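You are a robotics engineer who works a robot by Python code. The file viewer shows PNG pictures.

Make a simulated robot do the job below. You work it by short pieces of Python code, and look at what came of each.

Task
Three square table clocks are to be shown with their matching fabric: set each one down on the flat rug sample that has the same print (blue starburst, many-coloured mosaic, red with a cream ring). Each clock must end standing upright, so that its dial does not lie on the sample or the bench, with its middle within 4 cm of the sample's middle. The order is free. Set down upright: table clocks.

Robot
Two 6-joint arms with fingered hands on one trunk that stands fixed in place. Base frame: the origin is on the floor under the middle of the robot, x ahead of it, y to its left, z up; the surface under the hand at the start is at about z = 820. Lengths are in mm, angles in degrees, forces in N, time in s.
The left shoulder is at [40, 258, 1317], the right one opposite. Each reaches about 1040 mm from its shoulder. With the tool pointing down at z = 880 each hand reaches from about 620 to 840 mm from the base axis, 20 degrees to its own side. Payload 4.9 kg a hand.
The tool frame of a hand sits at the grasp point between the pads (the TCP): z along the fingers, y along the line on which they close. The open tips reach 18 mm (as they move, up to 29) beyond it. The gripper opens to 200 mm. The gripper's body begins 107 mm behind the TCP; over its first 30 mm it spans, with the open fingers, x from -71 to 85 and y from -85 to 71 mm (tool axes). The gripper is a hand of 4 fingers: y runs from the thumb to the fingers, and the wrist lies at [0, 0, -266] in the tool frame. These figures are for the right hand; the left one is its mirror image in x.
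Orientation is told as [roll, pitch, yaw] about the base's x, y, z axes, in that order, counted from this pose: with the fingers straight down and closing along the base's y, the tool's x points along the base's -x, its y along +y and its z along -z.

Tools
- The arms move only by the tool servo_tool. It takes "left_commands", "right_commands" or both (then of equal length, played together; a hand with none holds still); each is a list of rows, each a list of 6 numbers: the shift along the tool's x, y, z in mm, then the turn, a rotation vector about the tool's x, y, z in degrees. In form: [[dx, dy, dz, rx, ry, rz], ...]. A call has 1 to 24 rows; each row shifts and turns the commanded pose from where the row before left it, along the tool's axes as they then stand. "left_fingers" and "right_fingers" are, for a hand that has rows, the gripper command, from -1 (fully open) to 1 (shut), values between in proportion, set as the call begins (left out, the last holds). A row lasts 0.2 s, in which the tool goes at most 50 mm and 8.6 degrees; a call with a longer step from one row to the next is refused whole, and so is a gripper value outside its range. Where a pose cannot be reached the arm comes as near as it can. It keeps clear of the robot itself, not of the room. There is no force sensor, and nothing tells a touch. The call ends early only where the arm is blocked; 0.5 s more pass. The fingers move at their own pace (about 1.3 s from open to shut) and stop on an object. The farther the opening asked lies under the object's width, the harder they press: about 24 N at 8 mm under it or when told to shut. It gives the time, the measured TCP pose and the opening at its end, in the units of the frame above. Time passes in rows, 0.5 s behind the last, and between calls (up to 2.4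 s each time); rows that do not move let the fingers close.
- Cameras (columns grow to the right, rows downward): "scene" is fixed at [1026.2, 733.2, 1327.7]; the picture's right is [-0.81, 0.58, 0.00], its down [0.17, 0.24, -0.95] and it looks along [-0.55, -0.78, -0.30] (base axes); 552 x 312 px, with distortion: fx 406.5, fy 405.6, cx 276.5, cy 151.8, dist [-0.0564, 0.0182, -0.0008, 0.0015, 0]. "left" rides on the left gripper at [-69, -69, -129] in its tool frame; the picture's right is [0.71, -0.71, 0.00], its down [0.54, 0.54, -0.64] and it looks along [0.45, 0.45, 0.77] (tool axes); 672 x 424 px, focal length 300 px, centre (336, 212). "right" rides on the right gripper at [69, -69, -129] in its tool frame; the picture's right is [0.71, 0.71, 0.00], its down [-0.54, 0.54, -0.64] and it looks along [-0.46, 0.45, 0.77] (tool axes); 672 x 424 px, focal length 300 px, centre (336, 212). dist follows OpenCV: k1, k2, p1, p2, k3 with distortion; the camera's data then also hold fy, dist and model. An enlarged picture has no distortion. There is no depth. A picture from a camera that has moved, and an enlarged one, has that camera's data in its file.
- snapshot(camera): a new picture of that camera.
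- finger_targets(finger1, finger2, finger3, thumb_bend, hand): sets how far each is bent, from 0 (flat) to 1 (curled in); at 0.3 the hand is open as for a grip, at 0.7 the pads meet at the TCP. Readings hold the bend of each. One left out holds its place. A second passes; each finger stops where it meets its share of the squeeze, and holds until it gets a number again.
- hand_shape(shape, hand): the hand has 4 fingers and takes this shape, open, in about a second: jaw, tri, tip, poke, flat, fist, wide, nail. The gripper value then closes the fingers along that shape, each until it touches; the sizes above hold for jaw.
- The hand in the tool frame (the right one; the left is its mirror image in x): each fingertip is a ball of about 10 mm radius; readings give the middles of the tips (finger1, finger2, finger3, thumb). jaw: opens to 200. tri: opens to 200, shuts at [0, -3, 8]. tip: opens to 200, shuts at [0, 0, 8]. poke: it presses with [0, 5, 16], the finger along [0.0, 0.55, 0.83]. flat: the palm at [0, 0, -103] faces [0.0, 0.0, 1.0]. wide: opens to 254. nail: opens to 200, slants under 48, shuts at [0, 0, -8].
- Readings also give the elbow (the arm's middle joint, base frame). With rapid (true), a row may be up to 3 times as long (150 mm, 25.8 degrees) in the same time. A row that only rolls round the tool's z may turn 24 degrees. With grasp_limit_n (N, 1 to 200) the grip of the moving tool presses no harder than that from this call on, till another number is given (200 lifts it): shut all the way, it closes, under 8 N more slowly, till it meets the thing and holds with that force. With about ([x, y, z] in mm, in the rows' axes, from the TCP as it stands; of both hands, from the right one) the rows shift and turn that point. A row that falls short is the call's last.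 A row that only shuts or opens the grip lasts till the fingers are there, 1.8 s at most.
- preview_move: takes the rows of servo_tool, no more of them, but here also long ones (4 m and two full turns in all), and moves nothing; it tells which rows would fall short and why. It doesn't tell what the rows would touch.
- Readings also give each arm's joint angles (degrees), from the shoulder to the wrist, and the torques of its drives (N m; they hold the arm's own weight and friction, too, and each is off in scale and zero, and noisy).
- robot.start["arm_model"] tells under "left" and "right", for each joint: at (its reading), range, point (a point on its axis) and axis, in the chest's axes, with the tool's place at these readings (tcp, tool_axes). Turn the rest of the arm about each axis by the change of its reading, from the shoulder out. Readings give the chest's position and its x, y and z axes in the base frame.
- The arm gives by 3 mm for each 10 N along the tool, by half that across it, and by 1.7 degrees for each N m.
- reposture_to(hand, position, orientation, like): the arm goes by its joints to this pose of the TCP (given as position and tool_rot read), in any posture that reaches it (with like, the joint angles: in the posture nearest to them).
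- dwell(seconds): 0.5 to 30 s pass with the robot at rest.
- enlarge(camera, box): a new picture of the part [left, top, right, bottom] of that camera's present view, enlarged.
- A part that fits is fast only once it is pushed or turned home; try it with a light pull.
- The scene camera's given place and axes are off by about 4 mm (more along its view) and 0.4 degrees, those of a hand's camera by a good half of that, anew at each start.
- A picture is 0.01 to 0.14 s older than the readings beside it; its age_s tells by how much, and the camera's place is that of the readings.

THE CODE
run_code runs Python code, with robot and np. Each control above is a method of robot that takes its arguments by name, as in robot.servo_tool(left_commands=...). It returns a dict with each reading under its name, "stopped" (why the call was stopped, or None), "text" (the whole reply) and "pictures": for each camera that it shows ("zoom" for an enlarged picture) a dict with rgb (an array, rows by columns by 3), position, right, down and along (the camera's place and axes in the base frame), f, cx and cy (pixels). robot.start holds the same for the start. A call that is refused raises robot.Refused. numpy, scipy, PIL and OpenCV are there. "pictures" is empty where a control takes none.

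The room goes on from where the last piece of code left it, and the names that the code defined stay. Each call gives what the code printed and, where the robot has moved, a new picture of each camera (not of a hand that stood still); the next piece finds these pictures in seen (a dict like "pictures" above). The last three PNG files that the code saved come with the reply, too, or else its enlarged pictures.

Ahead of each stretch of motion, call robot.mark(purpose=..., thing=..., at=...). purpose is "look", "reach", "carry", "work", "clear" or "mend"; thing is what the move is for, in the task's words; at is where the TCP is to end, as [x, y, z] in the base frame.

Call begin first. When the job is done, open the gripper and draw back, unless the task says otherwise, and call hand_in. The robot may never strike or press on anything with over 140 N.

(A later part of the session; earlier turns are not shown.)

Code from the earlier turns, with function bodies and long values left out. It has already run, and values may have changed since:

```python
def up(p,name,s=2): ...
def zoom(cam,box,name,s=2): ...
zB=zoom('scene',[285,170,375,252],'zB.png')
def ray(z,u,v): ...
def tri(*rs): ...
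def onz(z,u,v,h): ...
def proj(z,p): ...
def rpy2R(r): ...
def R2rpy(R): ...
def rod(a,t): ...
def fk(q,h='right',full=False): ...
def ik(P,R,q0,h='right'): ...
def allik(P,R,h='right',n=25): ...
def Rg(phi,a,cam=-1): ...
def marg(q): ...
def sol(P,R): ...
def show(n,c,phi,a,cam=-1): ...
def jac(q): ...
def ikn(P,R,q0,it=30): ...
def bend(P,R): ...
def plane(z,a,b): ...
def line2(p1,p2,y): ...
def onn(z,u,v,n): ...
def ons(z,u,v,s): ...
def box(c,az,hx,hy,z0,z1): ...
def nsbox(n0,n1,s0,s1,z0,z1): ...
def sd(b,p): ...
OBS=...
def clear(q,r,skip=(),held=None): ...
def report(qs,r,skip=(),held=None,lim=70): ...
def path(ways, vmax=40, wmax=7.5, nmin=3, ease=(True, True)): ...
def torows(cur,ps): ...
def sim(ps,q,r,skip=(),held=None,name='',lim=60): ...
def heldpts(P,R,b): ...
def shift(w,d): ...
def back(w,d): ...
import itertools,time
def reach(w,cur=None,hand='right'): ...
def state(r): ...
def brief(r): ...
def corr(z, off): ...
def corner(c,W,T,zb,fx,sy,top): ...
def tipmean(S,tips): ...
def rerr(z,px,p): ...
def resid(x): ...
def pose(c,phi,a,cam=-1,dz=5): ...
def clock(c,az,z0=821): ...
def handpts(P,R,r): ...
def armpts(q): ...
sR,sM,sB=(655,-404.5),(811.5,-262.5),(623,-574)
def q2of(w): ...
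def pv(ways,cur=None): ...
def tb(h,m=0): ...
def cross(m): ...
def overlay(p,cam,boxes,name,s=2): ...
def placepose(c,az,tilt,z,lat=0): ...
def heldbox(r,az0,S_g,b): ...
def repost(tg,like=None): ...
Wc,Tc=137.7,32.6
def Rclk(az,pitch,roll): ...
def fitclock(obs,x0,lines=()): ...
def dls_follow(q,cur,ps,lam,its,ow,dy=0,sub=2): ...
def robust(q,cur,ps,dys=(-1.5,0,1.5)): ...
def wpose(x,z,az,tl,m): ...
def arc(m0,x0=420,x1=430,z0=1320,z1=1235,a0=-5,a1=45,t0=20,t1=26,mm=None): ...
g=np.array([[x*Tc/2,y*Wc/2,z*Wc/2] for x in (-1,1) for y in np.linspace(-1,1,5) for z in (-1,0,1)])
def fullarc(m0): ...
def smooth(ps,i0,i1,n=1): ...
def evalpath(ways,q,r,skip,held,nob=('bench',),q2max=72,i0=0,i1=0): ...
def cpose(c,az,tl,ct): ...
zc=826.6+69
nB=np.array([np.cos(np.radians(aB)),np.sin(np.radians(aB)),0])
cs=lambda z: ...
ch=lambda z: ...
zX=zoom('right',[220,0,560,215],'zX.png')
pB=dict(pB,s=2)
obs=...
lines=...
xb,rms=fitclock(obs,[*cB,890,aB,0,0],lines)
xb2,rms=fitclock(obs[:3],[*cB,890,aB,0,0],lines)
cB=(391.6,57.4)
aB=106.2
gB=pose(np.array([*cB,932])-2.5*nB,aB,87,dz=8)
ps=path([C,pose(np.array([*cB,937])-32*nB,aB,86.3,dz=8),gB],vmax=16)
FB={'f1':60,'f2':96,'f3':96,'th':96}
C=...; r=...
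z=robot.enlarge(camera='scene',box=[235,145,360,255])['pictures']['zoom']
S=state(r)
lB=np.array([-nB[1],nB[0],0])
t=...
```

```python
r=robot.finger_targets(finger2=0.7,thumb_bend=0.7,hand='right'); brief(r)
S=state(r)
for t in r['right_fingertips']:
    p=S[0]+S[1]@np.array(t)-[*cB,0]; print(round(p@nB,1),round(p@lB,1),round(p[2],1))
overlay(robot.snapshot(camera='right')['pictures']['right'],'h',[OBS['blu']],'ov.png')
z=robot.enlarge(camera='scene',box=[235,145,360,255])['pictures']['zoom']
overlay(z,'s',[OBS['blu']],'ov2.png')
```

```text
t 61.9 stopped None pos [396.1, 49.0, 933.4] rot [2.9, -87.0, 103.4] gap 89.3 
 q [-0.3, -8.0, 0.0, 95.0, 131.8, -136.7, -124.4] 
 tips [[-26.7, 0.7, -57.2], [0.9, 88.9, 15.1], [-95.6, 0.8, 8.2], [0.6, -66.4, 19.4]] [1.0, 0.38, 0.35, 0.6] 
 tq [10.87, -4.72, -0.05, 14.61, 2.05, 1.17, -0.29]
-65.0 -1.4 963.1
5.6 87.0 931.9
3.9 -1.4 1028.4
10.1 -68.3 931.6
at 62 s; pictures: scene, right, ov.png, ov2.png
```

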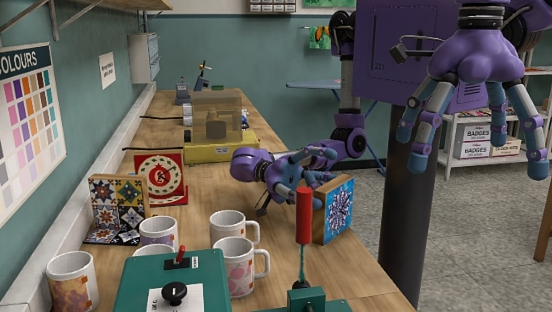

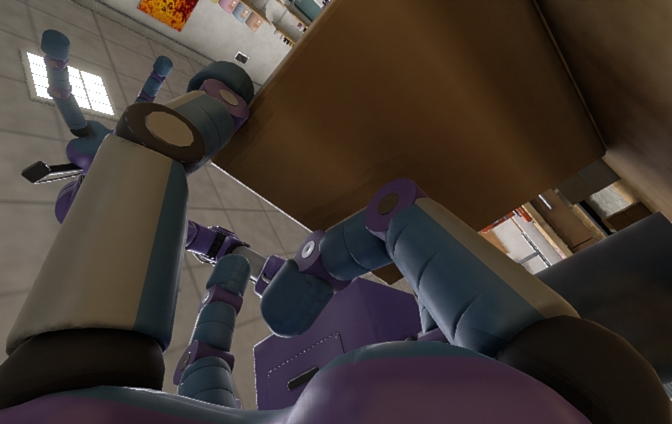

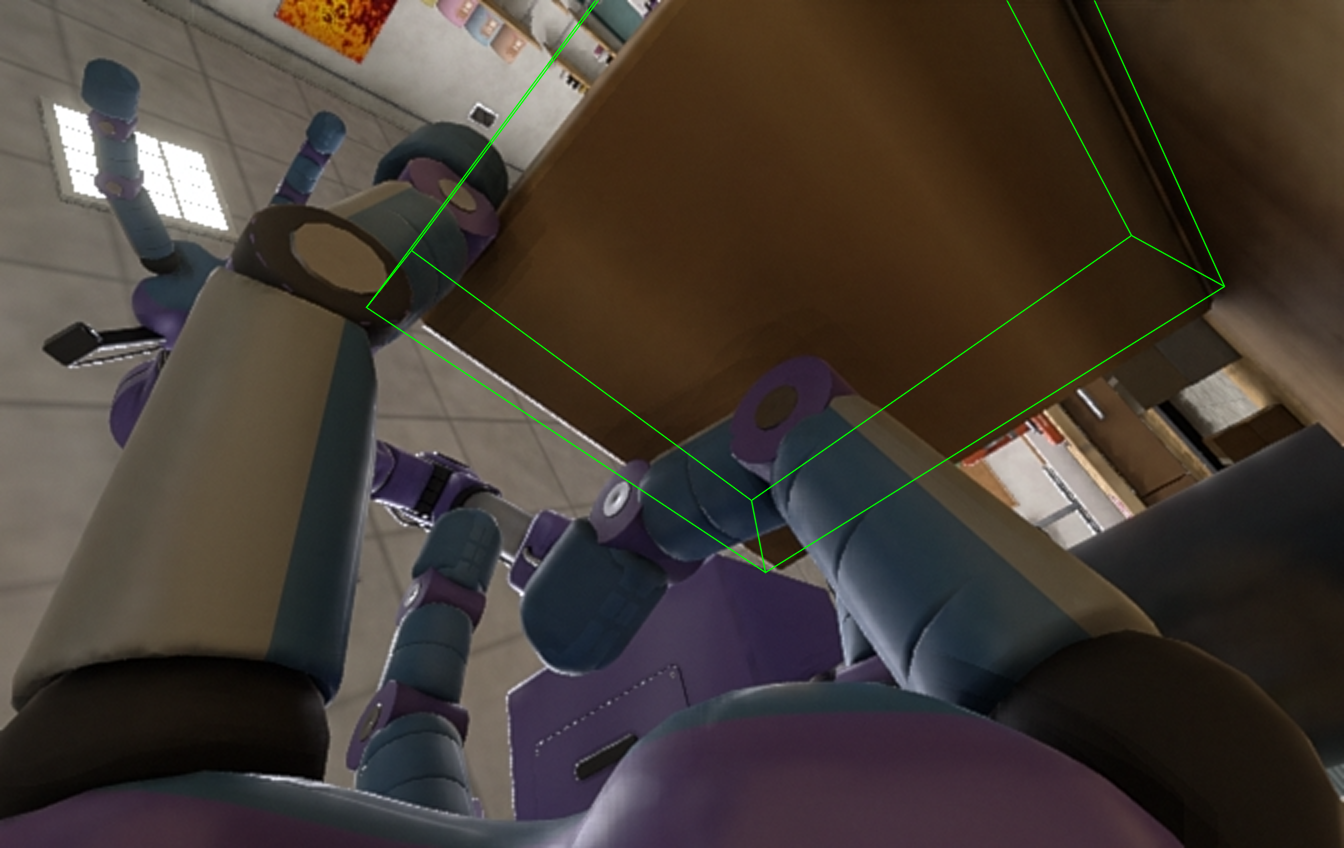

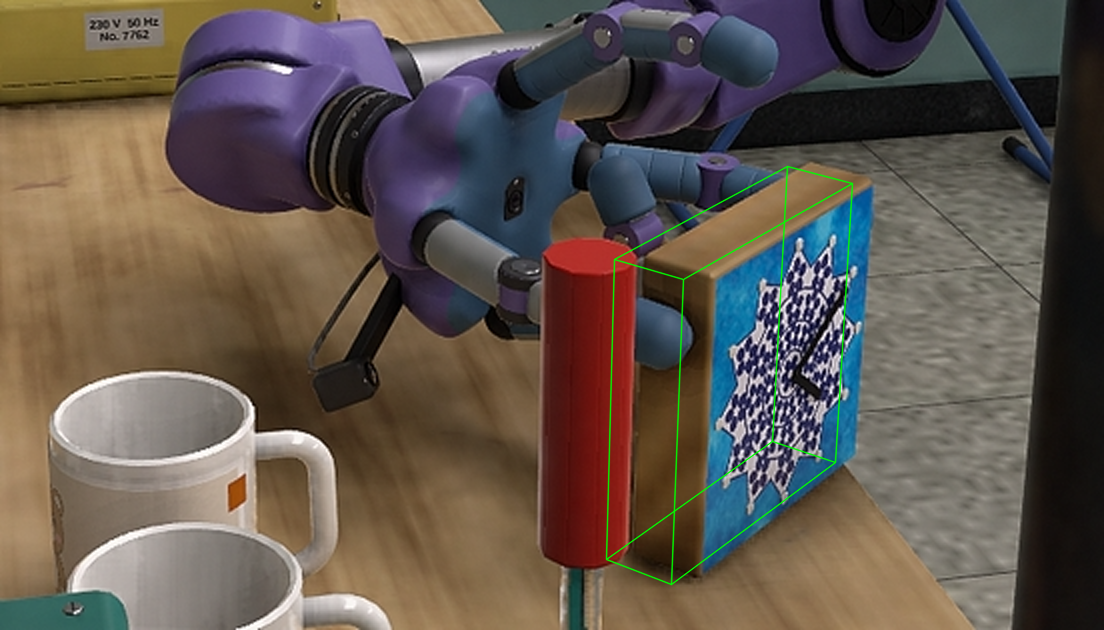

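```python
S15=state(r); q15=np.array(r['right_joint angles'])
pB=dict(robot.snapshot(camera='right')['pictures']['right'],s=2); zS_=dict(z,s=2)
obs=[(-1,-1,1,pB,'h',(419,326)),(-1,1,0,pB,'h',(1211,304)),(1,-1,1,zS_,'s',(712,276)),(1,1,1,zS_,'s',(874,178)),(-1,1,1,zS_,'s',(810,162)),(1,-1,0,zS_,'s',(699,578)),(1,1,0,zS_,'s',(855,458))]
lines=[(((-1,-1,0),(-1,-1,1)),pB,'h',(662,2)),(((-1,1,0),(-1,1,1)),pB,'h',(960,468)),(((-1,-1,0),(-1,1,0)),pB,'h',(1068,2)),(((-1,-1,1),(-1,1,1)),pB,'h',(622,464))]
xb,rms=fitclock(obs,[*cB,890,aB,0,0],lines); print(xb,rms)
Rb=Rclk(*xb[3:])
for t in r['right_fingertips']: print(Rb.T@(S15[0]+S15[1]@np.array(t)-xb[:3]))
Rb_t=S15[1].T@Rb; cB_t=S15[1].T@(xb[:3]-S15[0]); hB=cB_t+g@Rb_t.T; print(cB_t)
_hp=handpts
def handpts(P,R,r):
    p,rr,n=_hp(P,R,r)
    if isinstance(r,dict) and r.get('curl'):
        keep=[i for i,k in enumerate(n) if k!='f1']; ex=np.array([[52,0,-105],[42,0,-70],[30,0,-42],[-3,0,-37],[-27,0,-57.]])
        return np.r_[p[keep],P+ex@R.T],np.r_[rr[keep],[14,13,13,12,11]],[n[i] for i in keep]+['f1']*5
    return p,rr,n
FB={'f1':60,'f2':89,'f3':96,'th':67,'curl':1}
TB=87
def evalpath2(ways,q,r,skip,held):
    ps=path(ways,vmax=42,wmax=7.8,ease=(False,False)); mc=999;mm=999;who=None;ms=0;m6=999
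    for i,(P,R) in enumerate(ps):
        qn,e=ikn(P,R,q,15); ms=max(ms,np.abs(qn-q).max()); q=qn
        if e>1 or q[1]>65 or q[1]<-8.3 or q[5]>0: return None
        c=clear(q,r,tuple(skip)+('bench',),held); k=min(c,key=lambda k:c[k][0])
        if c[k][0]<mc: mc=c[k][0];who=(k,c[k][1],i)
        mm=min(mm,marg(q).min()); m6=min(m6,-q[5])
    return mc,round(mm),round(ms),round(m6),len(ps),who
def wp(W,az,tl=TB):
    R=Rg(az,tl); return np.array(W,float)+266*R[:,2],R
liftB=shift(gB,np.array([0,0,22])-22*nB)
res=[];t0=time.time()
for azp in (-32,-42):
  endB=cpose((*sB,zc+20),azp,TB,cB_t)
  for W1,(W2,a2),(W3,a3) in itertools.product(((400,-245,1020),(360,-250,1000)),[((x,y,z_),a) for x in (240,290,330) for y in (-270,-310) for z_ in (1030,1080,1130) for a in (15,)],[((x,-350,z_),a) for x in (290,340) for z_ in (1020,1070,1120) for a in (-28,-40)]):
    rr=evalpath2([liftB,wp(W1,65),wp(W2,a2),wp(W3,a3),endB],q15,FB,('blu',),hB)
    if rr: res.append((round(min(rr[0],rr[1]*2.5,rr[3]*1.5,75-rr[2]*1.5)),azp,W1,W2,W3,a3,rr))
res.sort(key=lambda a:-a[0]); print(*res[:14],sep='\n'); print(time.time()-t0)
```

```text
[380.   60.5 890.5 107.    0.1  -0.3] 0.6632479771453168
[-71.5 -11.1  72.4]
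[ 0.4 76.5 41.8]
[ -2.6 -12.4 137.8]
[  2.8 -78.9  40.7]
[42.  12.1 17.8]
(21, -32, (360, -250, 1000), (290, -270, 1030), (290, -350, 1020), -40, (21, 11, 28, 17, 24, ('red', 'held', 17)))
(18, -32, (360, -250, 1000), (240, -270, 1030), (290, -350, 1020), -40, (27, 7, 35, 13, 24, ('red', 'held', 18)))
(16, -42, (360, -250, 1000), (290, -270, 1030), (290, -350, 1070), -40, (16, 8, 31, 19, 24, ('red', 'held', 17)))
(16, -42, (360, -250, 1000), (290, -310, 1030), (290, -350, 1020), -40, (16, 12, 38, 15, 23, ('red', 'held', 17)))
(16, -42, (360, -250, 1000), (290, -310, 1030), (290, -350, 1070), -40, (19, 8, 39, 14, 23, ('red', 'held', 16)))
(15, -32, (360, -250, 1000), (290, -270, 1080), (290, -350, 1020), -40, (20, 6, 20, 26, 24, ('red', 'held', 17)))
(15, -32, (360, -250, 1000), (290, -310, 1030), (290, -350, 1020), -40, (15, 12, 35, 14, 23, ('red', 'held', 17)))
(15, -32, (360, -250, 1000), (290, -310, 1080), (290, -350, 1020), -40, (20, 6, 30, 20, 24, ('red', 'held', 17)))
(15, -32, (360, -250, 1000), (330, -270, 1080), (340, -350, 1120), -28, (15, 8, 21, 31, 23, ('red', 'held', 14)))
(15, -32, (360, -250, 1000), (330, -270, 1130), (340, -350, 1120), -28, (28, 6, 17, 39, 24, ('mug2', 'held', 6)))
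(15, -32, (360, -250, 1000), (330, -310, 1130), (340, -350, 1120), -28, (30, 6, 21, 32, 24, ('red', 'held', 19)))
(15, -42, (360, -250, 1000), (290, -270, 1030), (290, -350, 1020), -40, (15, 11, 33, 18, 23, ('red', 'held', 17)))
(15, -42, (360, -250, 1000), (290, -270, 1080), (290, -350, 1020), -40, (23, 6, 23, 26, 24, ('red', 'held', 17)))
(15, -42, (360, -250, 1000), (290, -310, 1080), (290, -350, 1020), -40, (18, 6, 32, 21, 23, ('red', 'held', 17)))
76.01511859893799
at 62 s; pictures: none, as the robot has not moved
```

```python
res=[]
for azp in (-36,-44):
  endB=cpose((*sB,zc+20),azp,TB,cB_t); We=endB[0]-266*endB[1][:,2]
  for x2,z2,z3 in itertools.product((350,380,410),(1100,1130),(1080,1120)):
    ways=[liftB,wp((430,-265,1050),72),wp((x2,-295,z2),22),wp(((x2+We[0])/2,(We[1]-320)/2,z3+15),-20),shift(endB,[-4,5,z3-1010]),endB]
    rr=evalpath2(ways,q15,FB,('blu',),hB)
    if rr: res.append((round(min(rr[0],rr[1]*3.5,rr[3]*1.8,80-rr[2]*1.5)),azp,x2,z2,z3,rr))
  print(azp,We,ikn(*endB,[-15,35,0,100,-20,-50,0])[0])
res.sort(key=lambda a:-a[0]); print(*res[:14],sep='\n')
```

```text
-36 [ 388.4 -418.5  972.4] [-14.5  33.2   0.  106.2 -40.9 -52.2  12. ]
-44 [ 412.3 -387.4  972.4] [ -9.8  25.2   0.  104.6 -42.6 -59.1   8.9]
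(16, -36, 380, 1130, 1120, (16, 13, 17, 37, 23, ('mug2', 'held', 4)))
(16, -44, 380, 1130, 1120, (16, 14, 16, 37, 23, ('mug2', 'held', 4)))
(15, -36, 350, 1130, 1120, (15, 10, 19, 36, 23, ('mug2h', 'held', 2)))
(15, -44, 350, 1130, 1120, (15, 10, 18, 36, 23, ('mug2h', 'held', 2)))
(14, -44, 410, 1130, 1120, (14, 17, 15, 38, 24, ('mug2', 'held', 4)))
(13, -36, 350, 1100, 1120, (13, 11, 21, 32, 23, ('mug2', 'held', 4)))
(13, -36, 380, 1100, 1120, (13, 14, 19, 34, 23, ('mug2', 'held', 4)))
(13, -36, 410, 1130, 1120, (13, 16, 16, 38, 24, ('mug2', 'held', 4)))
(13, -44, 350, 1100, 1120, (13, 12, 20, 32, 23, ('mug2', 'held', 4)))
(12, -44, 410, 1100, 1120, (12, 18, 16, 35, 24, ('mug2', 'held', 4)))
(11, -36, 410, 1100, 1120, (11, 17, 17, 35, 24, ('mug2', 'held', 4)))
(11, -44, 380, 1100, 1120, (11, 15, 17, 34, 24, ('mug2', 'held', 4)))
(1, -36, 410, 1100, 1080, (1, 19, 17, 33, 23, ('red', 'held', 18)))
(-1, -36, 350, 1100, 1080, (-1, 13, 21, 31, 22, ('red', 'held', 17)))
at 62 s; pictures: none, as the robot has not moved
```

```python
res=[]; azp=-40
endB=cpose((*sB,zc+20),azp,TB,cB_t); We=endB[0]-266*endB[1][:,2]
for (x1,y1,z1,a1),(x2,y2,z2,a2),z3 in itertools.product([(x,y,z_,a) for x in (410,435) for y in (-275,-295) for z_ in (1050,1075) for a in (82,92)],[(380,-300,1140,40),(360,-305,1135,40),(380,-305,1140,25)],(1135,)):
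    ways=[liftB,wp((x1,y1,z1),a1),wp((x2,y2,z2),a2),wp((388,-350,z3+10),-18),shift(endB,[-6,7,z3-1020]),endB]
    rr=evalpath2(ways,q15,FB,('blu',),hB)
    if rr: res.append((round(min(rr[0],rr[1]*3.5,rr[3]*1.8,80-rr[2]*1.5)),(x1,y1,z1,a1),(x2,y2,z2,a2),z3,rr))
res.sort(key=lambda a:-a[0]); print(*res[:10],sep='\n')
```

```text
(43, (410, -275, 1050, 82), (380, -305, 1140, 25), 1135, (43, 13, 16, 38, 23, ('red', 'held', 17)))
(43, (410, -275, 1075, 82), (380, -305, 1140, 25), 1135, (43, 13, 16, 38, 23, ('red', 'held', 17)))
(43, (410, -275, 1075, 92), (380, -305, 1140, 25), 1135, (43, 13, 16, 38, 24, ('red', 'held', 18)))
(43, (410, -295, 1050, 82), (380, -305, 1140, 25), 1135, (43, 13, 16, 38, 23, ('red', 'held', 17)))
(43, (435, -275, 1075, 92), (380, -305, 1140, 25), 1135, (43, 13, 16, 38, 24, ('red', 'held', 18)))
(42, (410, -275, 1050, 92), (380, -305, 1140, 25), 1135, (42, 13, 16, 38, 24, ('red', 'held', 18)))
(42, (410, -295, 1050, 92), (380, -305, 1140, 25), 1135, (42, 12, 17, 39, 24, ('red', 'held', 18)))
(42, (435, -275, 1050, 92), (380, -305, 1140, 25), 1135, (42, 12, 16, 38, 24, ('red', 'held', 18)))
(42, (435, -295, 1050, 92), (380, -305, 1140, 25), 1135, (42, 12, 16, 39, 24, ('red', 'held', 18)))
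(42, (435, -295, 1075, 82), (380, -305, 1140, 25), 1135, (42, 13, 16, 38, 24, ('red', 'held', 18)))
at 62 s; pictures: none, as the robot has not moved
```

```python
pBl=cpose((*sB,zc),-40,TB,cB_t)
robot.mark(purpose='carry',thing='blue starburst table clock',at=[float(v) for v in pBl[0].round()])
ps=[shift(gB,[0,0,4]),shift(gB,np.array([0,0,12])-3*nB),shift(gB,np.array([0,0,21])-11*nB),shift(gB,np.array([0,0,27])-19*nB)]
t=pv(ps,C); print(t)
if t.startswith('every'):
    r=robot.servo_tool(right_commands=torows(C,ps)); brief(r); C=ps[-1]; print(C[0])
S=state(r); b=dict(c=S[0]+S[1]@cB_t,az=107,h=np.array([16.3,69,69]))
overlay(robot.snapshot(camera='right')['pictures']['right'],'h',[b],'ov.png')
z=robot.enlarge(camera='scene',box=[235,135,360,255])['pictures']['zoom']
overlay(z,'s',[b],'ov2.png')
```

```text
every row is in reach
t 63.1 stopped None pos [399.1, 28.7, 960.9] rot [2.2, -86.8, 104.0] gap 89.8 
 q [0.5, -5.3, 0.0, 98.4, 135.9, -137.0, -119.8] 
 tips [[-26.7, 0.7, -57.2], [0.7, 87.6, 15.3], [-95.6, 0.8, 8.2], [0.4, -66.9, 18.9]] [1.0, 0.38, 0.35, 0.6] 
 tq [12.76, -4.68, -0.85, 17.03, 3.07, 2.1, -0.11]
[399.8  29.1 959.4]
at 63 s; pictures: scene, right, ov.png, ov2.png
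```

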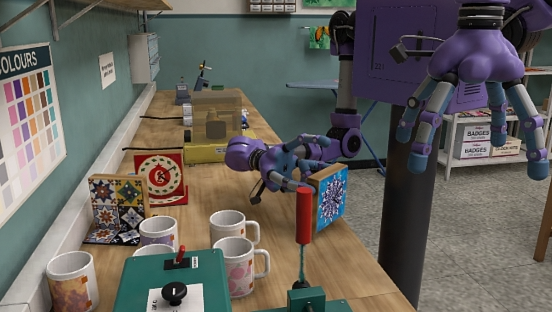

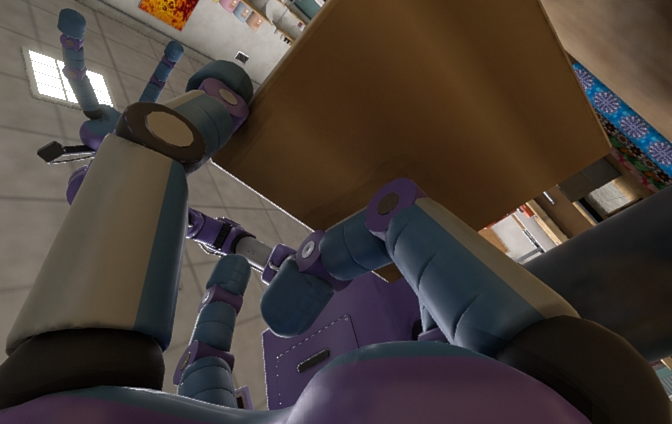

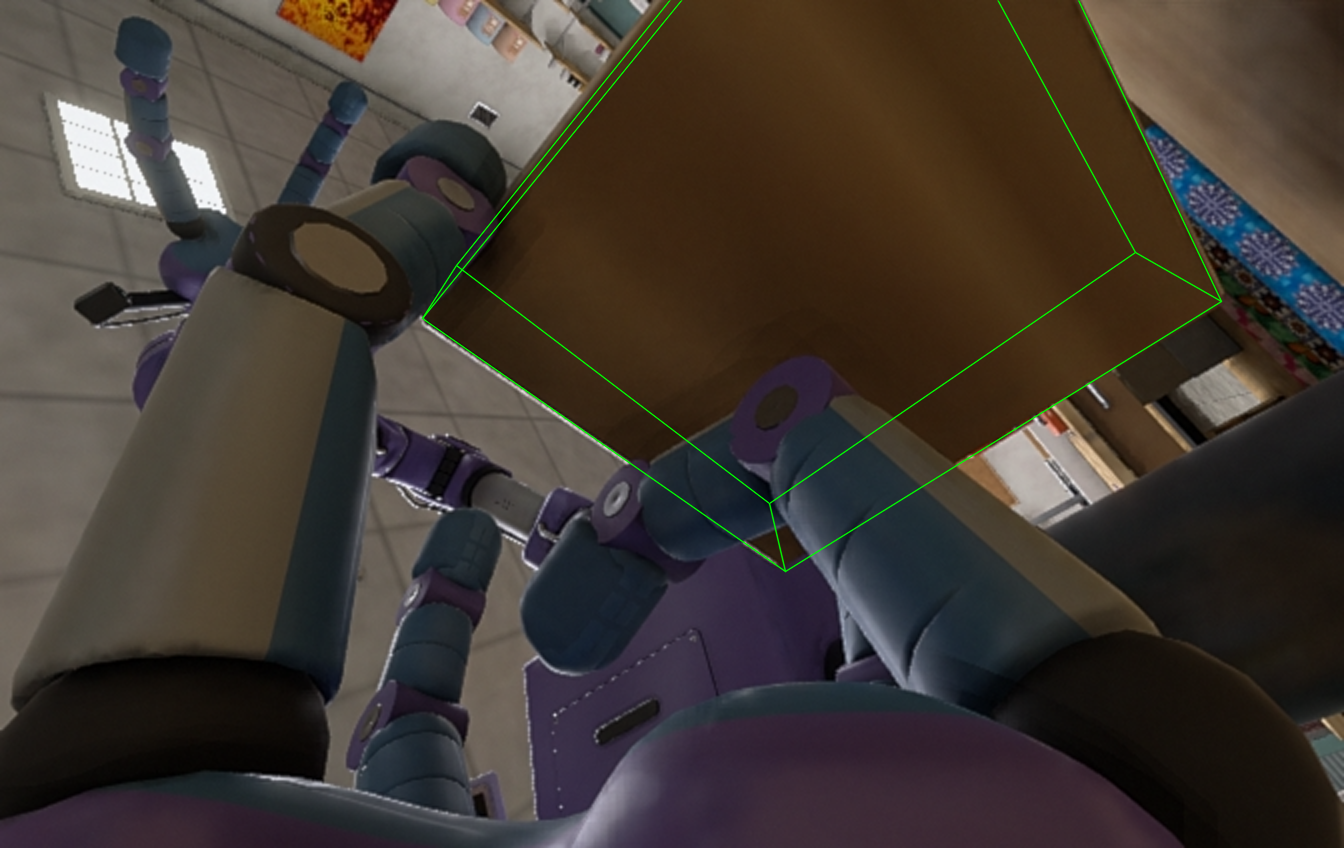

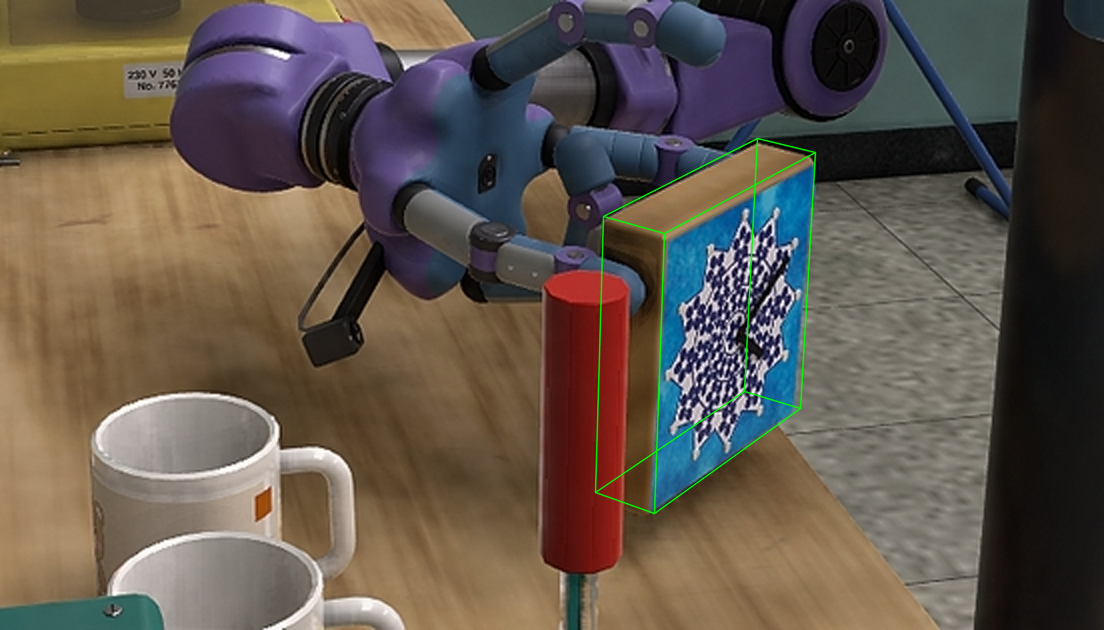

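```python
q16=np.array(r['right_joint angles'])
endB=cpose((*sB,zc+110),-40,TB,cB_t)
ways=[C,wp((420,-280,1060),86),wp((380,-305,1140),25),wp((388,-350,1145),-18),shift(endB,[-6,8,35]),endB]
for vm in (42,44,46,48):
    ps=path(ways,vmax=vm,wmax=8.2)
    if len(ps)<=24: break
ps=smooth(ps,1,len(ps)-2)
qs=sim(ps,q16,FB,('blu',),hB,'carry blue'); t=pv(ps,C); print(t,len(ps),vm)
rows=np.array(torows(C,ps)); print(np.linalg.norm(rows[:,:3],axis=1).round(),np.linalg.norm(rows[:,3:],axis=1).round(1))
print(np.array(qs).round().T)
mincl=min(v[0] for q in qs for k,v in clear(q,FB,('blu','bench'),hB).items()); print(mincl)
if t.startswith('every') and len(ps)<=24 and mincl>=32:
    r=robot.servo_tool(right_commands=rows.tolist()); brief(r); C=ps[-1]; print(C[0],R2rpy(C[1]))
    zV=zoom('scene',[105,95,235,200],'zV.png')
    pB=robot.snapshot(camera='right')['pictures']['right']; up(pB,'r2.png',2); pB=dict(pB,s=2)
```

```text
carry blue 24 rows, ik err 0.0
  clear {'bench': (37, 'held', 0), 'red': (43, 'held', 19)}
  qmin [ -11.8   -4.4    0.   100.7  -23.4 -133.1 -129.3] qmax [ -0.3  43.    0.  131.4 134.3 -37.7   6.5] margin [54.2 18.6 12.6 29.7 30.9 42.7] maxstep [ 1.8  4.8  0.   6.1 15.  13.  15.9]
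every row is in reach 24 42
[12. 30. 35. 35. 34. 36. 37. 37. 36. 34. 33. 34. 38. 40. 40. 40. 40. 39.
 39. 40. 36. 27. 20.  8.] [2.1 5.2 6.8 7.7 7.8 7.8 7.8 7.8 7.8 7.8 7.8 7.8 7.5 6.9 6.6 6.6 7.1 7.4
 6.9 5.9 4.4 2.1 0.4 0.1]
[[  -0.   -2.   -4.   -6.   -7.   -8.   -8.   -7.   -7.   -6.   -7.   -8.
    -8.   -9.   -9.   -9.   -8.   -8.   -8.   -9.  -11.  -12.  -12.  -12.]
 [  -4.   -2.    2.    7.   11.   15.   18.   19.   20.   20.   20.   21.
    23.   27.   31.   34.   36.   37.   38.   41.   43.   42.   41.   39.]
 [   0.    0.    0.    0.    0.    0.    0.    0.    0.    0.    0.    0.
     0.    0.    0.    0.    0.    0.    0.    0.    0.    0.    0.    0.]
 [ 101.  106.  112.  118.  121.  124.  125.  127.  128.  128.  129.  130.
   131.  131.  131.  130.  129.  127.  126.  125.  122.  120.  117.  116.]
 [ 134.  131.  126.  122.  117.  111.  104.   96.   85.   73.   60.   46.
    31.   17.    6.   -1.   -6.  -10.  -12.  -14.  -16.  -18.  -22.  -23.]
 [-133. -124. -113. -100.  -87.  -75.  -65.  -57.  -51.  -46.  -42.  -39.
   -38.  -38.  -41.  -46.  -51.  -58.  -64.  -69.  -72.  -72.  -69.  -67.]
 [-121. -123. -125. -127. -129. -129. -128. -124. -119. -111. -102.  -90.
   -75.  -59.  -45.  -33.  -24.  -17.  -10.   -3.    3.    6.    6.    6.]]
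43
t 68.3 stopped None pos [603.2, -572.2, 1048.6] rot [2.2, -86.8, -42.4] gap 89.9 
 q [-11.6, 39.1, 0.0, 116.2, -23.2, -67.7, 5.9] 
 tips [[-26.7, 0.7, -57.2], [0.7, 87.6, 15.3], [-95.6, 0.8, 8.2], [0.4, -66.9, 18.9]] [1.0, 0.38, 0.35, 0.6] 
 tq [10.9, 18.31, -0.42, 15.73, -2.6, -0.32, -0.19]
[ 603.3 -573.3 1048.5] [  0. -87. -40.]
zV.png (315, 552, 3) 1200.0 593.5 169.8
at 68 s; pictures: scene, right, zV.png, r2.png
```

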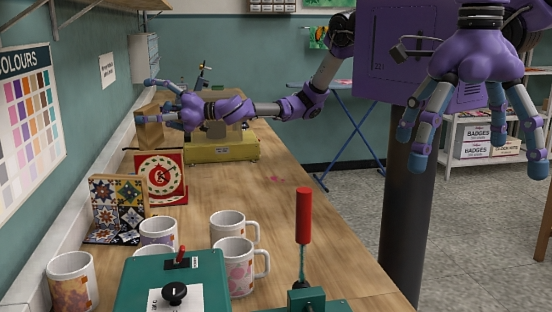

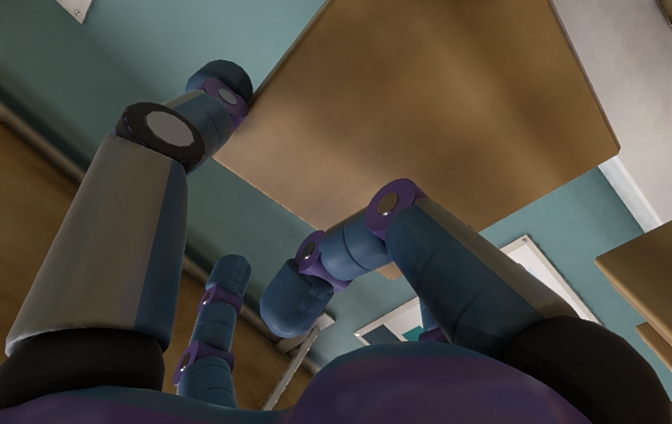

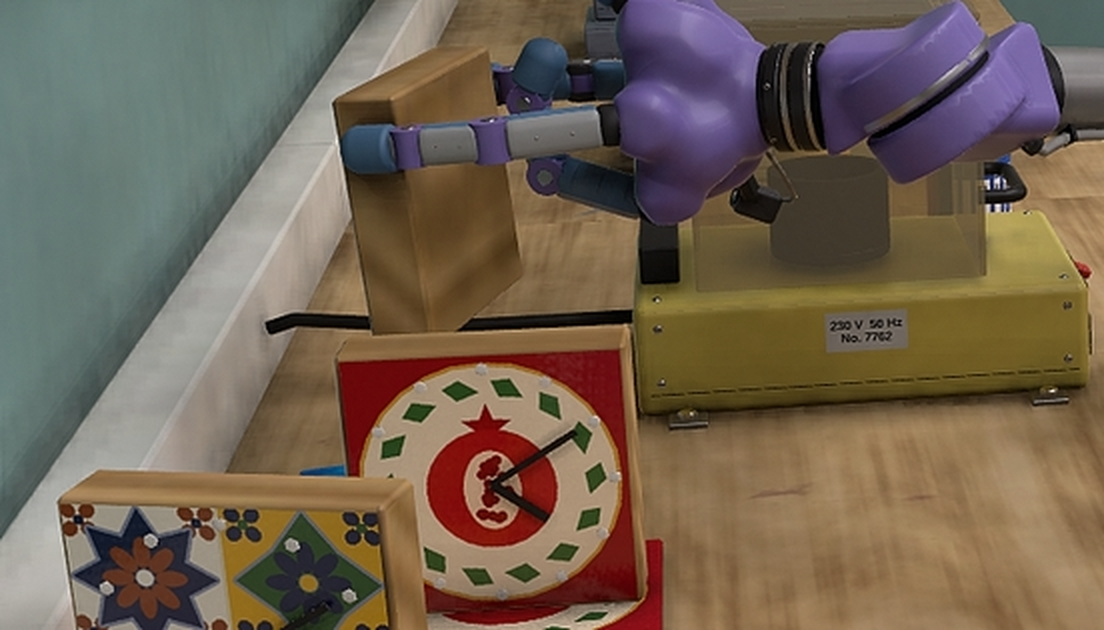

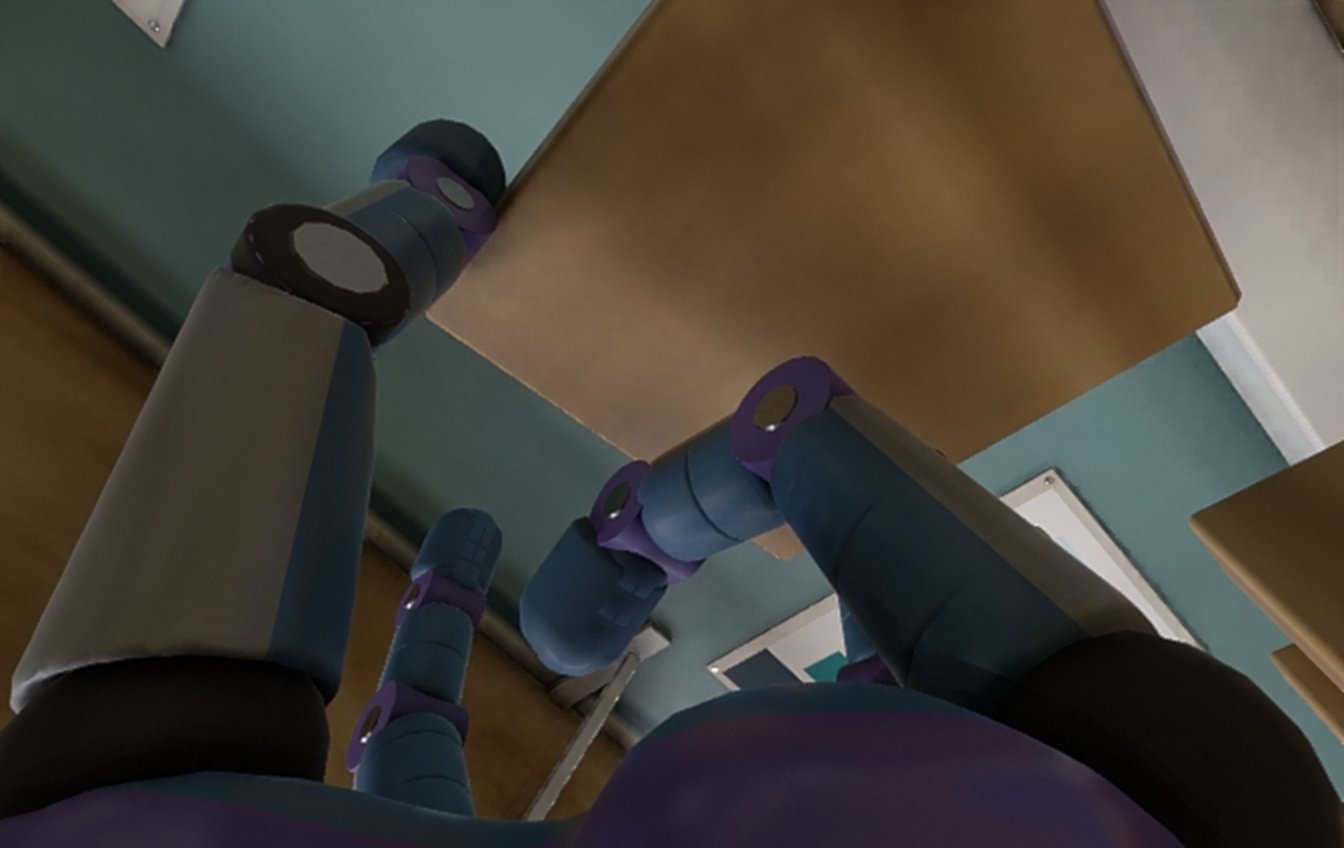

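```python
S17=state(r); q17=np.array(r['right_joint angles'])
obs=[(-1,-1,1,pB,'h',(425,315)),(-1,1,0,pB,'h',(1243,303)),(-1,1,1,pB,'h',(783,562)),
     (1,1,1,zV,'s',(332,101)),(-1,1,1,zV,'s',(390,99)),(-1,-1,1,zV,'s',(489,45)),(1,-1,1,zV,'s',(436,46)),(-1,-1,0,zV,'s',(523,275))]
lines=[(((-1,-1,0),(-1,-1,1)),pB,'h',(660,2)),(((-1,1,0),(-1,1,1)),pB,'h',(960,463)),(((-1,-1,0),(-1,1,0)),pB,'h',(1100,2)),(((-1,-1,1),(-1,1,1)),pB,'h',(635,459)),
       (((1,1,0),(1,1,1)),zV,'s',(372,330)),(((-1,1,0),(-1,1,1)),zV,'s',(427,328)),(((-1,-1,0),(-1,1,0)),zV,'s',(460,327))]
xb,rms=fitclock(obs,[*sB,1005,-40,0,0],lines); print(xb,rms)
Rb=Rclk(*xb[3:])
for t in r['right_fingertips']: print(Rb.T@(S17[0]+S17[1]@np.array(t)-xb[:3]))
print('old',cB_t,'new',S17[1].T@(xb[:3]-S17[0]))
xb2,rms=fitclock(obs[:3],xb,lines[:4]); print('hand only',xb2,rms)
```

```text
[ 619.3 -573.3 1003.9  -40.6    3.3   -0.7] 1.101857636511911
[-72.8 -10.3  70.3]
[-0.9 77.5 44.4]
[ -7.6 -10.8 139.3]
[  3.8 -77.   42.4]
old [42.  12.1 17.8] new [43.9  9.5 15.5]
hand only [ 618.5 -573.9 1005.7  -39.5    4.    -0.9] 0.39851206132665773
at 68 s; pictures: none, as the robot has not moved
```

```python
xb=(xb+xb2)/2; Rb=Rclk(*xb[3:])
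Rb_t=S17[1].T@Rb; cB_t=S17[1].T@(xb[:3]-S17[0]); hB=cB_t+g@Rb_t.T
Rn=Rclk(-40,0,0)@Rb_t.T; print(R2rpy(Rn),np.degrees(np.arccos(-Rn[2,2])))
lowB=(np.array([*sB,zc+16])-Rn@cB_t,Rn)
ps=path([C,lowB],vmax=26)
qs=sim(ps,q17,FB,('blu',),hB,'down'); t=pv(ps,C); print(t)
if t.startswith('every'):
    r=robot.servo_tool(right_commands=torows(C,ps)); brief(r); C=ps[-1]; print(C[0],R2rpy(C[1]))
    zV=zoom('scene',[115,115,225,195],'zV.png')
    pB=robot.snapshot(camera='right')['pictures']['right']; up(pB,'r2.png',2); pB=dict(pB,s=2)
```

```text
[ 114.9  -88.9 -155.1] 90.44866238176598
down 7 rows, ik err 0.0
  clear {'bench': (22, 'held', 6), 'red': (42, 'f2', 4)}
  qmin [-12.1  26.6   0.  102.7 -50.7 -66.3   6.4] qmax [-11.6  38.4   0.  115.3 -25.2 -53.4  15.8] margin [ 53.9  49.6  28.7 113.3  97.7 156.2] maxstep [0.2 3.2 0.  3.1 6.3 3.5 2.4]
every row is in reach
t 70.1 stopped None pos [605.7, -570.0, 953.1] rot [116.9, -89.2, -156.8] gap 89.9 
 q [-11.6, 26.4, 0.0, 102.7, -51.0, -53.2, 15.7] 
 tips [[-26.7, 0.7, -57.2], [2.4, 88.1, 15.5], [-95.6, 0.8, 8.2], [0.4, -66.9, 18.9]] [1.0, 0.38, 0.35, 0.6] 
 tq [9.93, 15.45, -0.83, 17.49, -2.23, -0.47, -0.16]
[ 604.8 -571.3  954.4] [ 114.9  -88.9 -155.1]
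zV.png (315, 552, 3) 1577.7 693.0 144.2
at 70 s; pictures: scene, right, zV.png, r2.png
```

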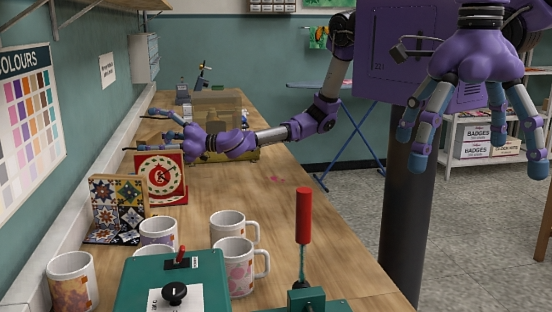

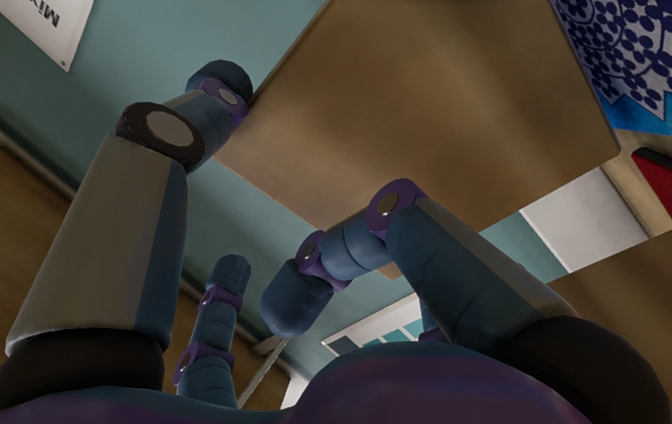

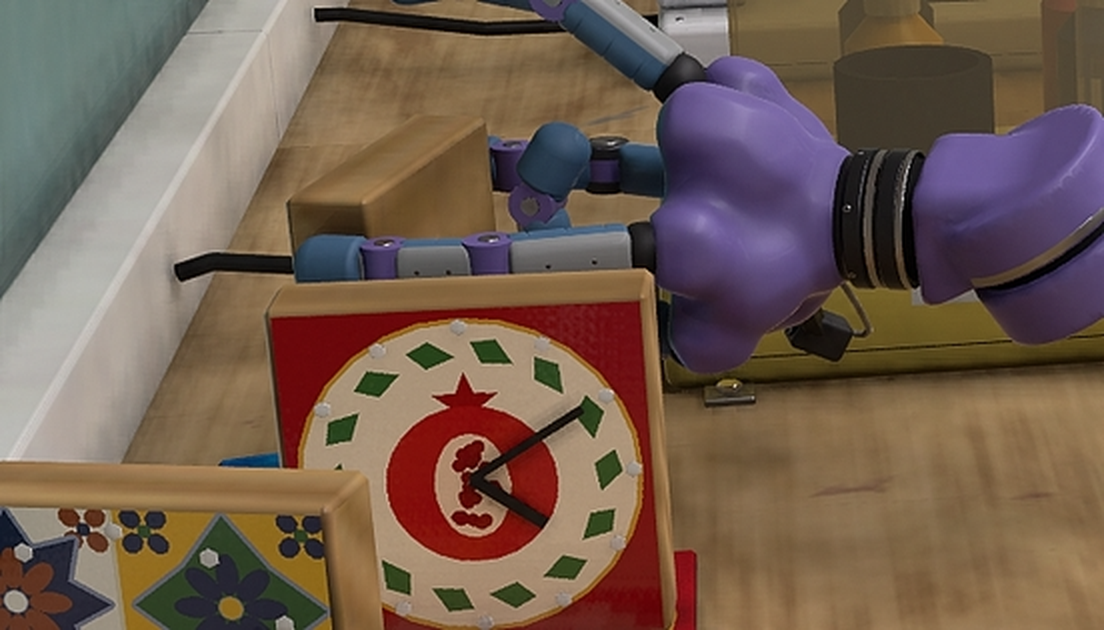

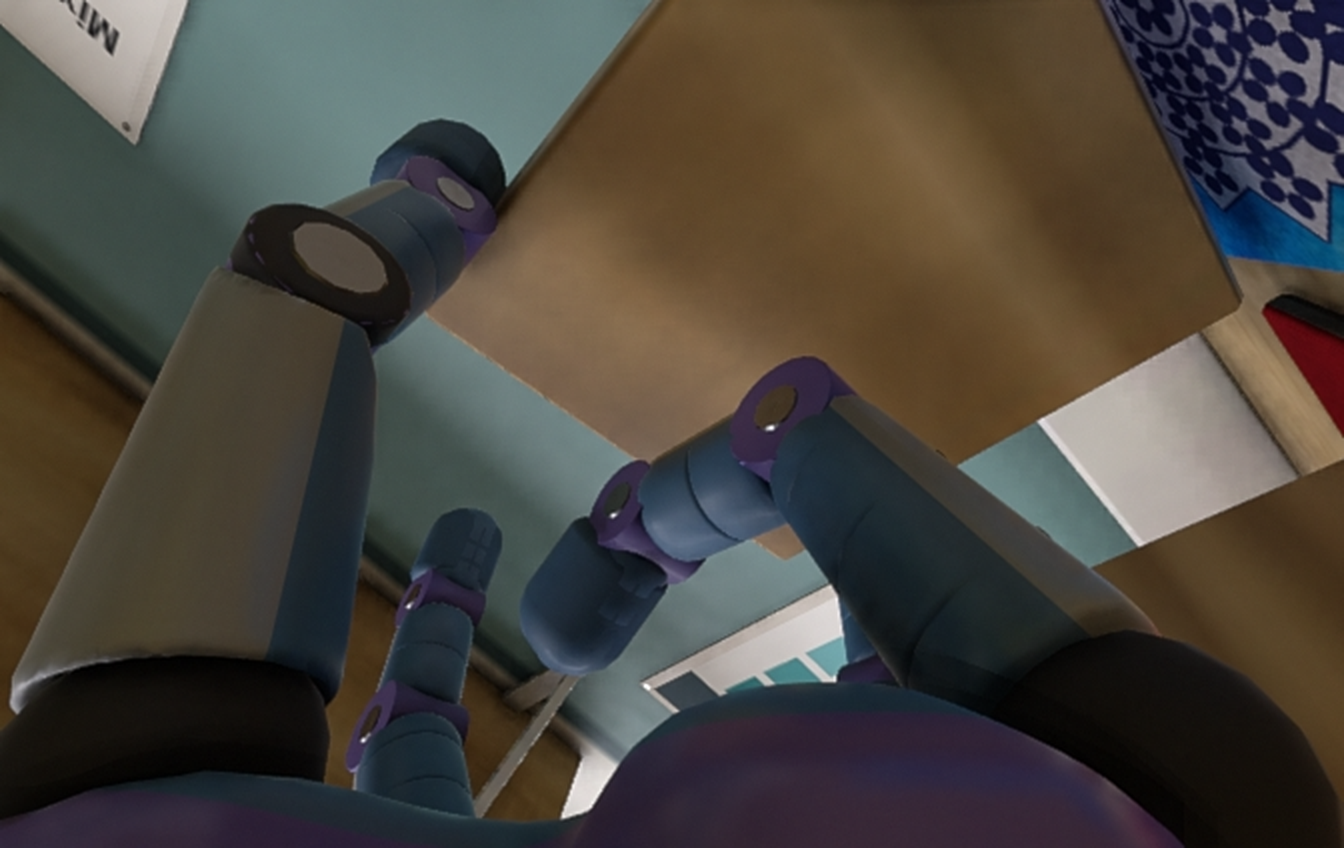

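```python
S18=state(r)
obs=[(-1,-1,1,pB,'h',(425,315)),(-1,1,0,pB,'h',(1243,303)),(-1,1,1,pB,'h',(783,562)),
     (1,1,1,zV,'s',(286,202)),(-1,1,1,zV,'s',(361,203)),(-1,-1,1,zV,'s',(487,118)),(1,-1,1,zV,'s',(420,112))]
lines=[(((-1,-1,0),(-1,-1,1)),pB,'h',(660,2)),(((-1,1,0),(-1,1,1)),pB,'h',(960,463)),(((-1,-1,0),(-1,1,0)),pB,'h',(1100,2)),(((-1,-1,1),(-1,1,1)),pB,'h',(635,459))]
xb,rms=fitclock(obs,[*sB,910,-40,0,0],lines); print(xb,rms,'gap',xb[2]-Wc/2-826.6)
print('sample middle seen',onz(ch(pB),1158,18,826.6))
gap=xb[2]-Wc/2-826.6
if 10<gap<18 and abs(xb[4])<2:
    d=np.array([0,0,-(gap+1.0)])
    ps=[shift(C,d*b) for b in (.25,.6,.85,1)]
    r=robot.servo_tool(right_commands=torows(C,ps)); brief(r); C=ps[-1]; print(C[0])
    zV=zoom('scene',[115,115,225,195],'zV.png')
    pB=robot.snapshot(camera='right')['pictures']['right']; up(pB,'r2.png',2); pB=dict(pB,s=2)
```

```text
[ 623.7 -571.9  909.   -40.6    0.2   -0.2] 0.8496546242839891 gap 13.502517542106716
sample middle seen [ 631.6 -570.1  826.6]
t 71.1 stopped None pos [604.9, -571.4, 942.0] rot [130.5, -89.1, -170.5] gap 89.9 
 q [-11.4, 25.4, 0.0, 100.8, -53.9, -52.1, 17.4] 
 tips [[-26.7, 0.7, -57.2], [-0.2, 88.4, 15.4], [-95.6, 0.8, 8.2], [0.4, -66.9, 18.9]] [1.0, 0.38, 0.35, 0.6] 
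 tq [8.46, 13.61, -0.13, 14.74, -1.17, -0.37, -0.2]
[ 604.8 -571.3  939.9]
zV.png (315, 552, 3) 1577.7 693.0 144.2
at 71 s; pictures: scene, right, zV.png, r2.png
```

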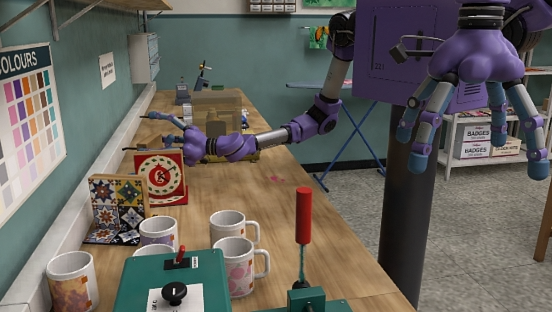

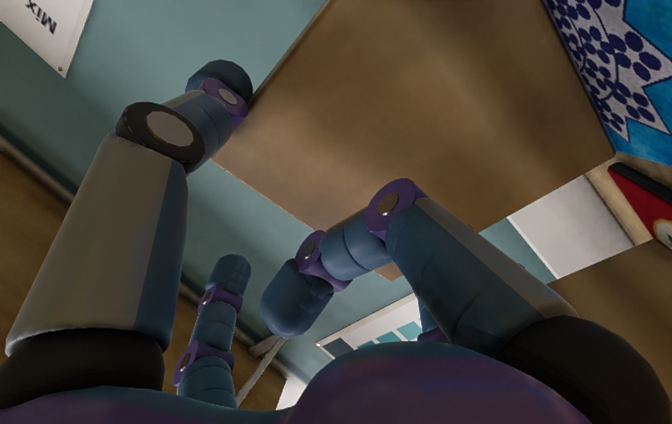

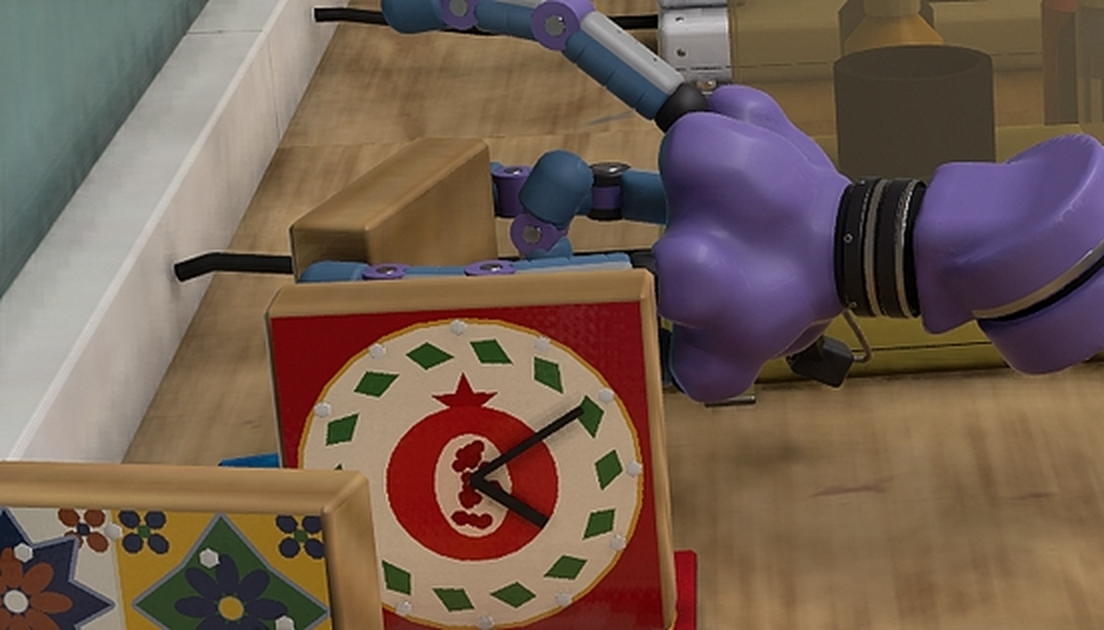

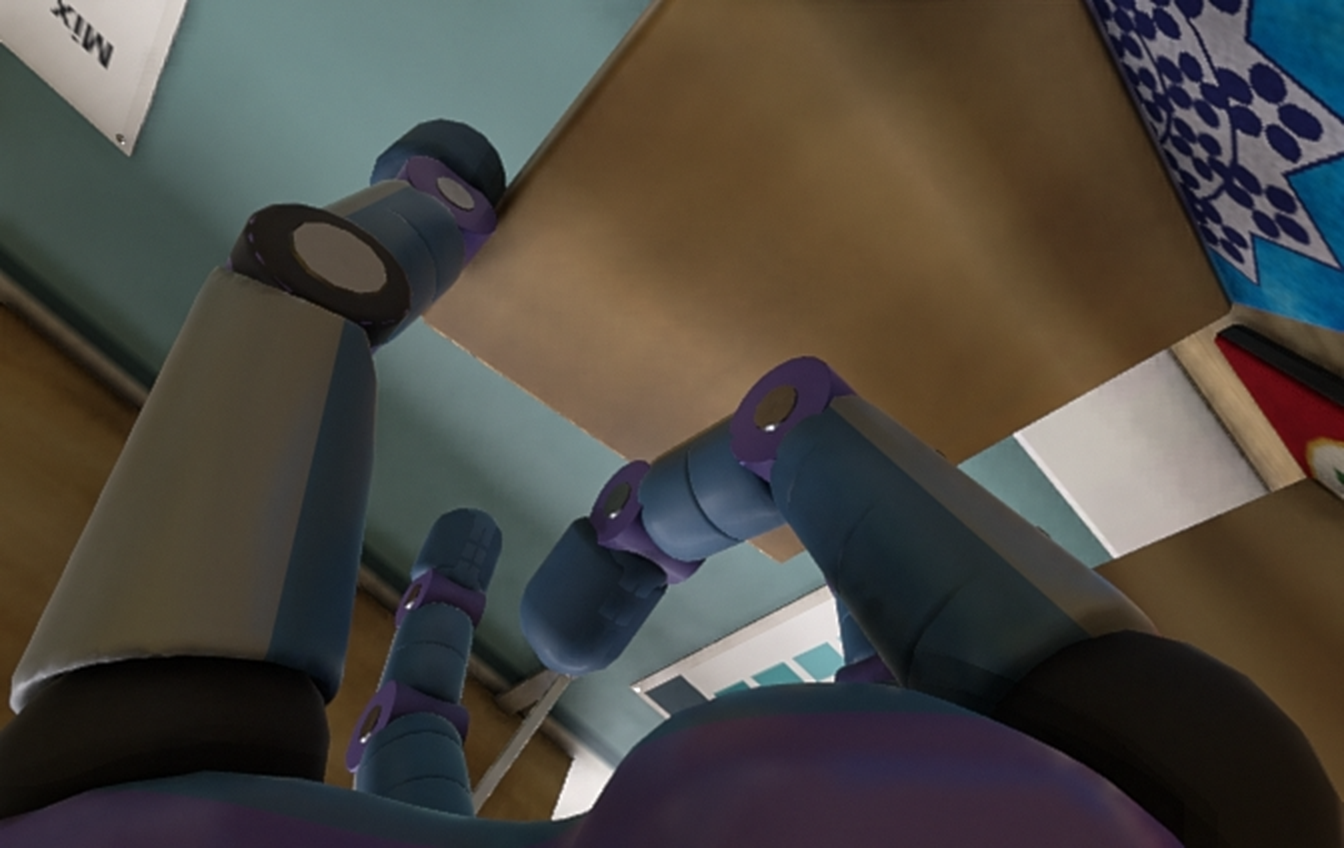

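```python
outB=back(C,45); endO=pose((500,-475,1105),-38,72,dz=0)
robot.mark(purpose='clear',thing='blue starburst table clock',at=[float(v) for v in endO[0].round()])
r=robot.finger_targets(finger2=0.32,thumb_bend=0.34,hand='right'); brief(r)
zV=zoom('scene',[115,115,225,195],'zV.png')
```

```text
t 72.4 stopped None pos [605.7, -570.9, 939.5] rot [117.2, -89.1, -157.3] gap 110.0 
 q [-11.4, 25.3, 0.0, 100.7, -53.9, -52.0, 17.6] 
 tips [[-26.7, 0.7, -57.2], [0.0, 105.4, 8.5], [-95.6, 0.8, 8.2], [0.3, -103.0, 8.0]] [1.0, 0.32, 0.35, 0.35] 
 tq [10.27, 13.09, -0.55, 16.31, -2.0, -0.65, -0.26]
zV.png (315, 552, 3) 1577.7 693.0 144.2
at 72 s; pictures: scene, right, zV.png
```

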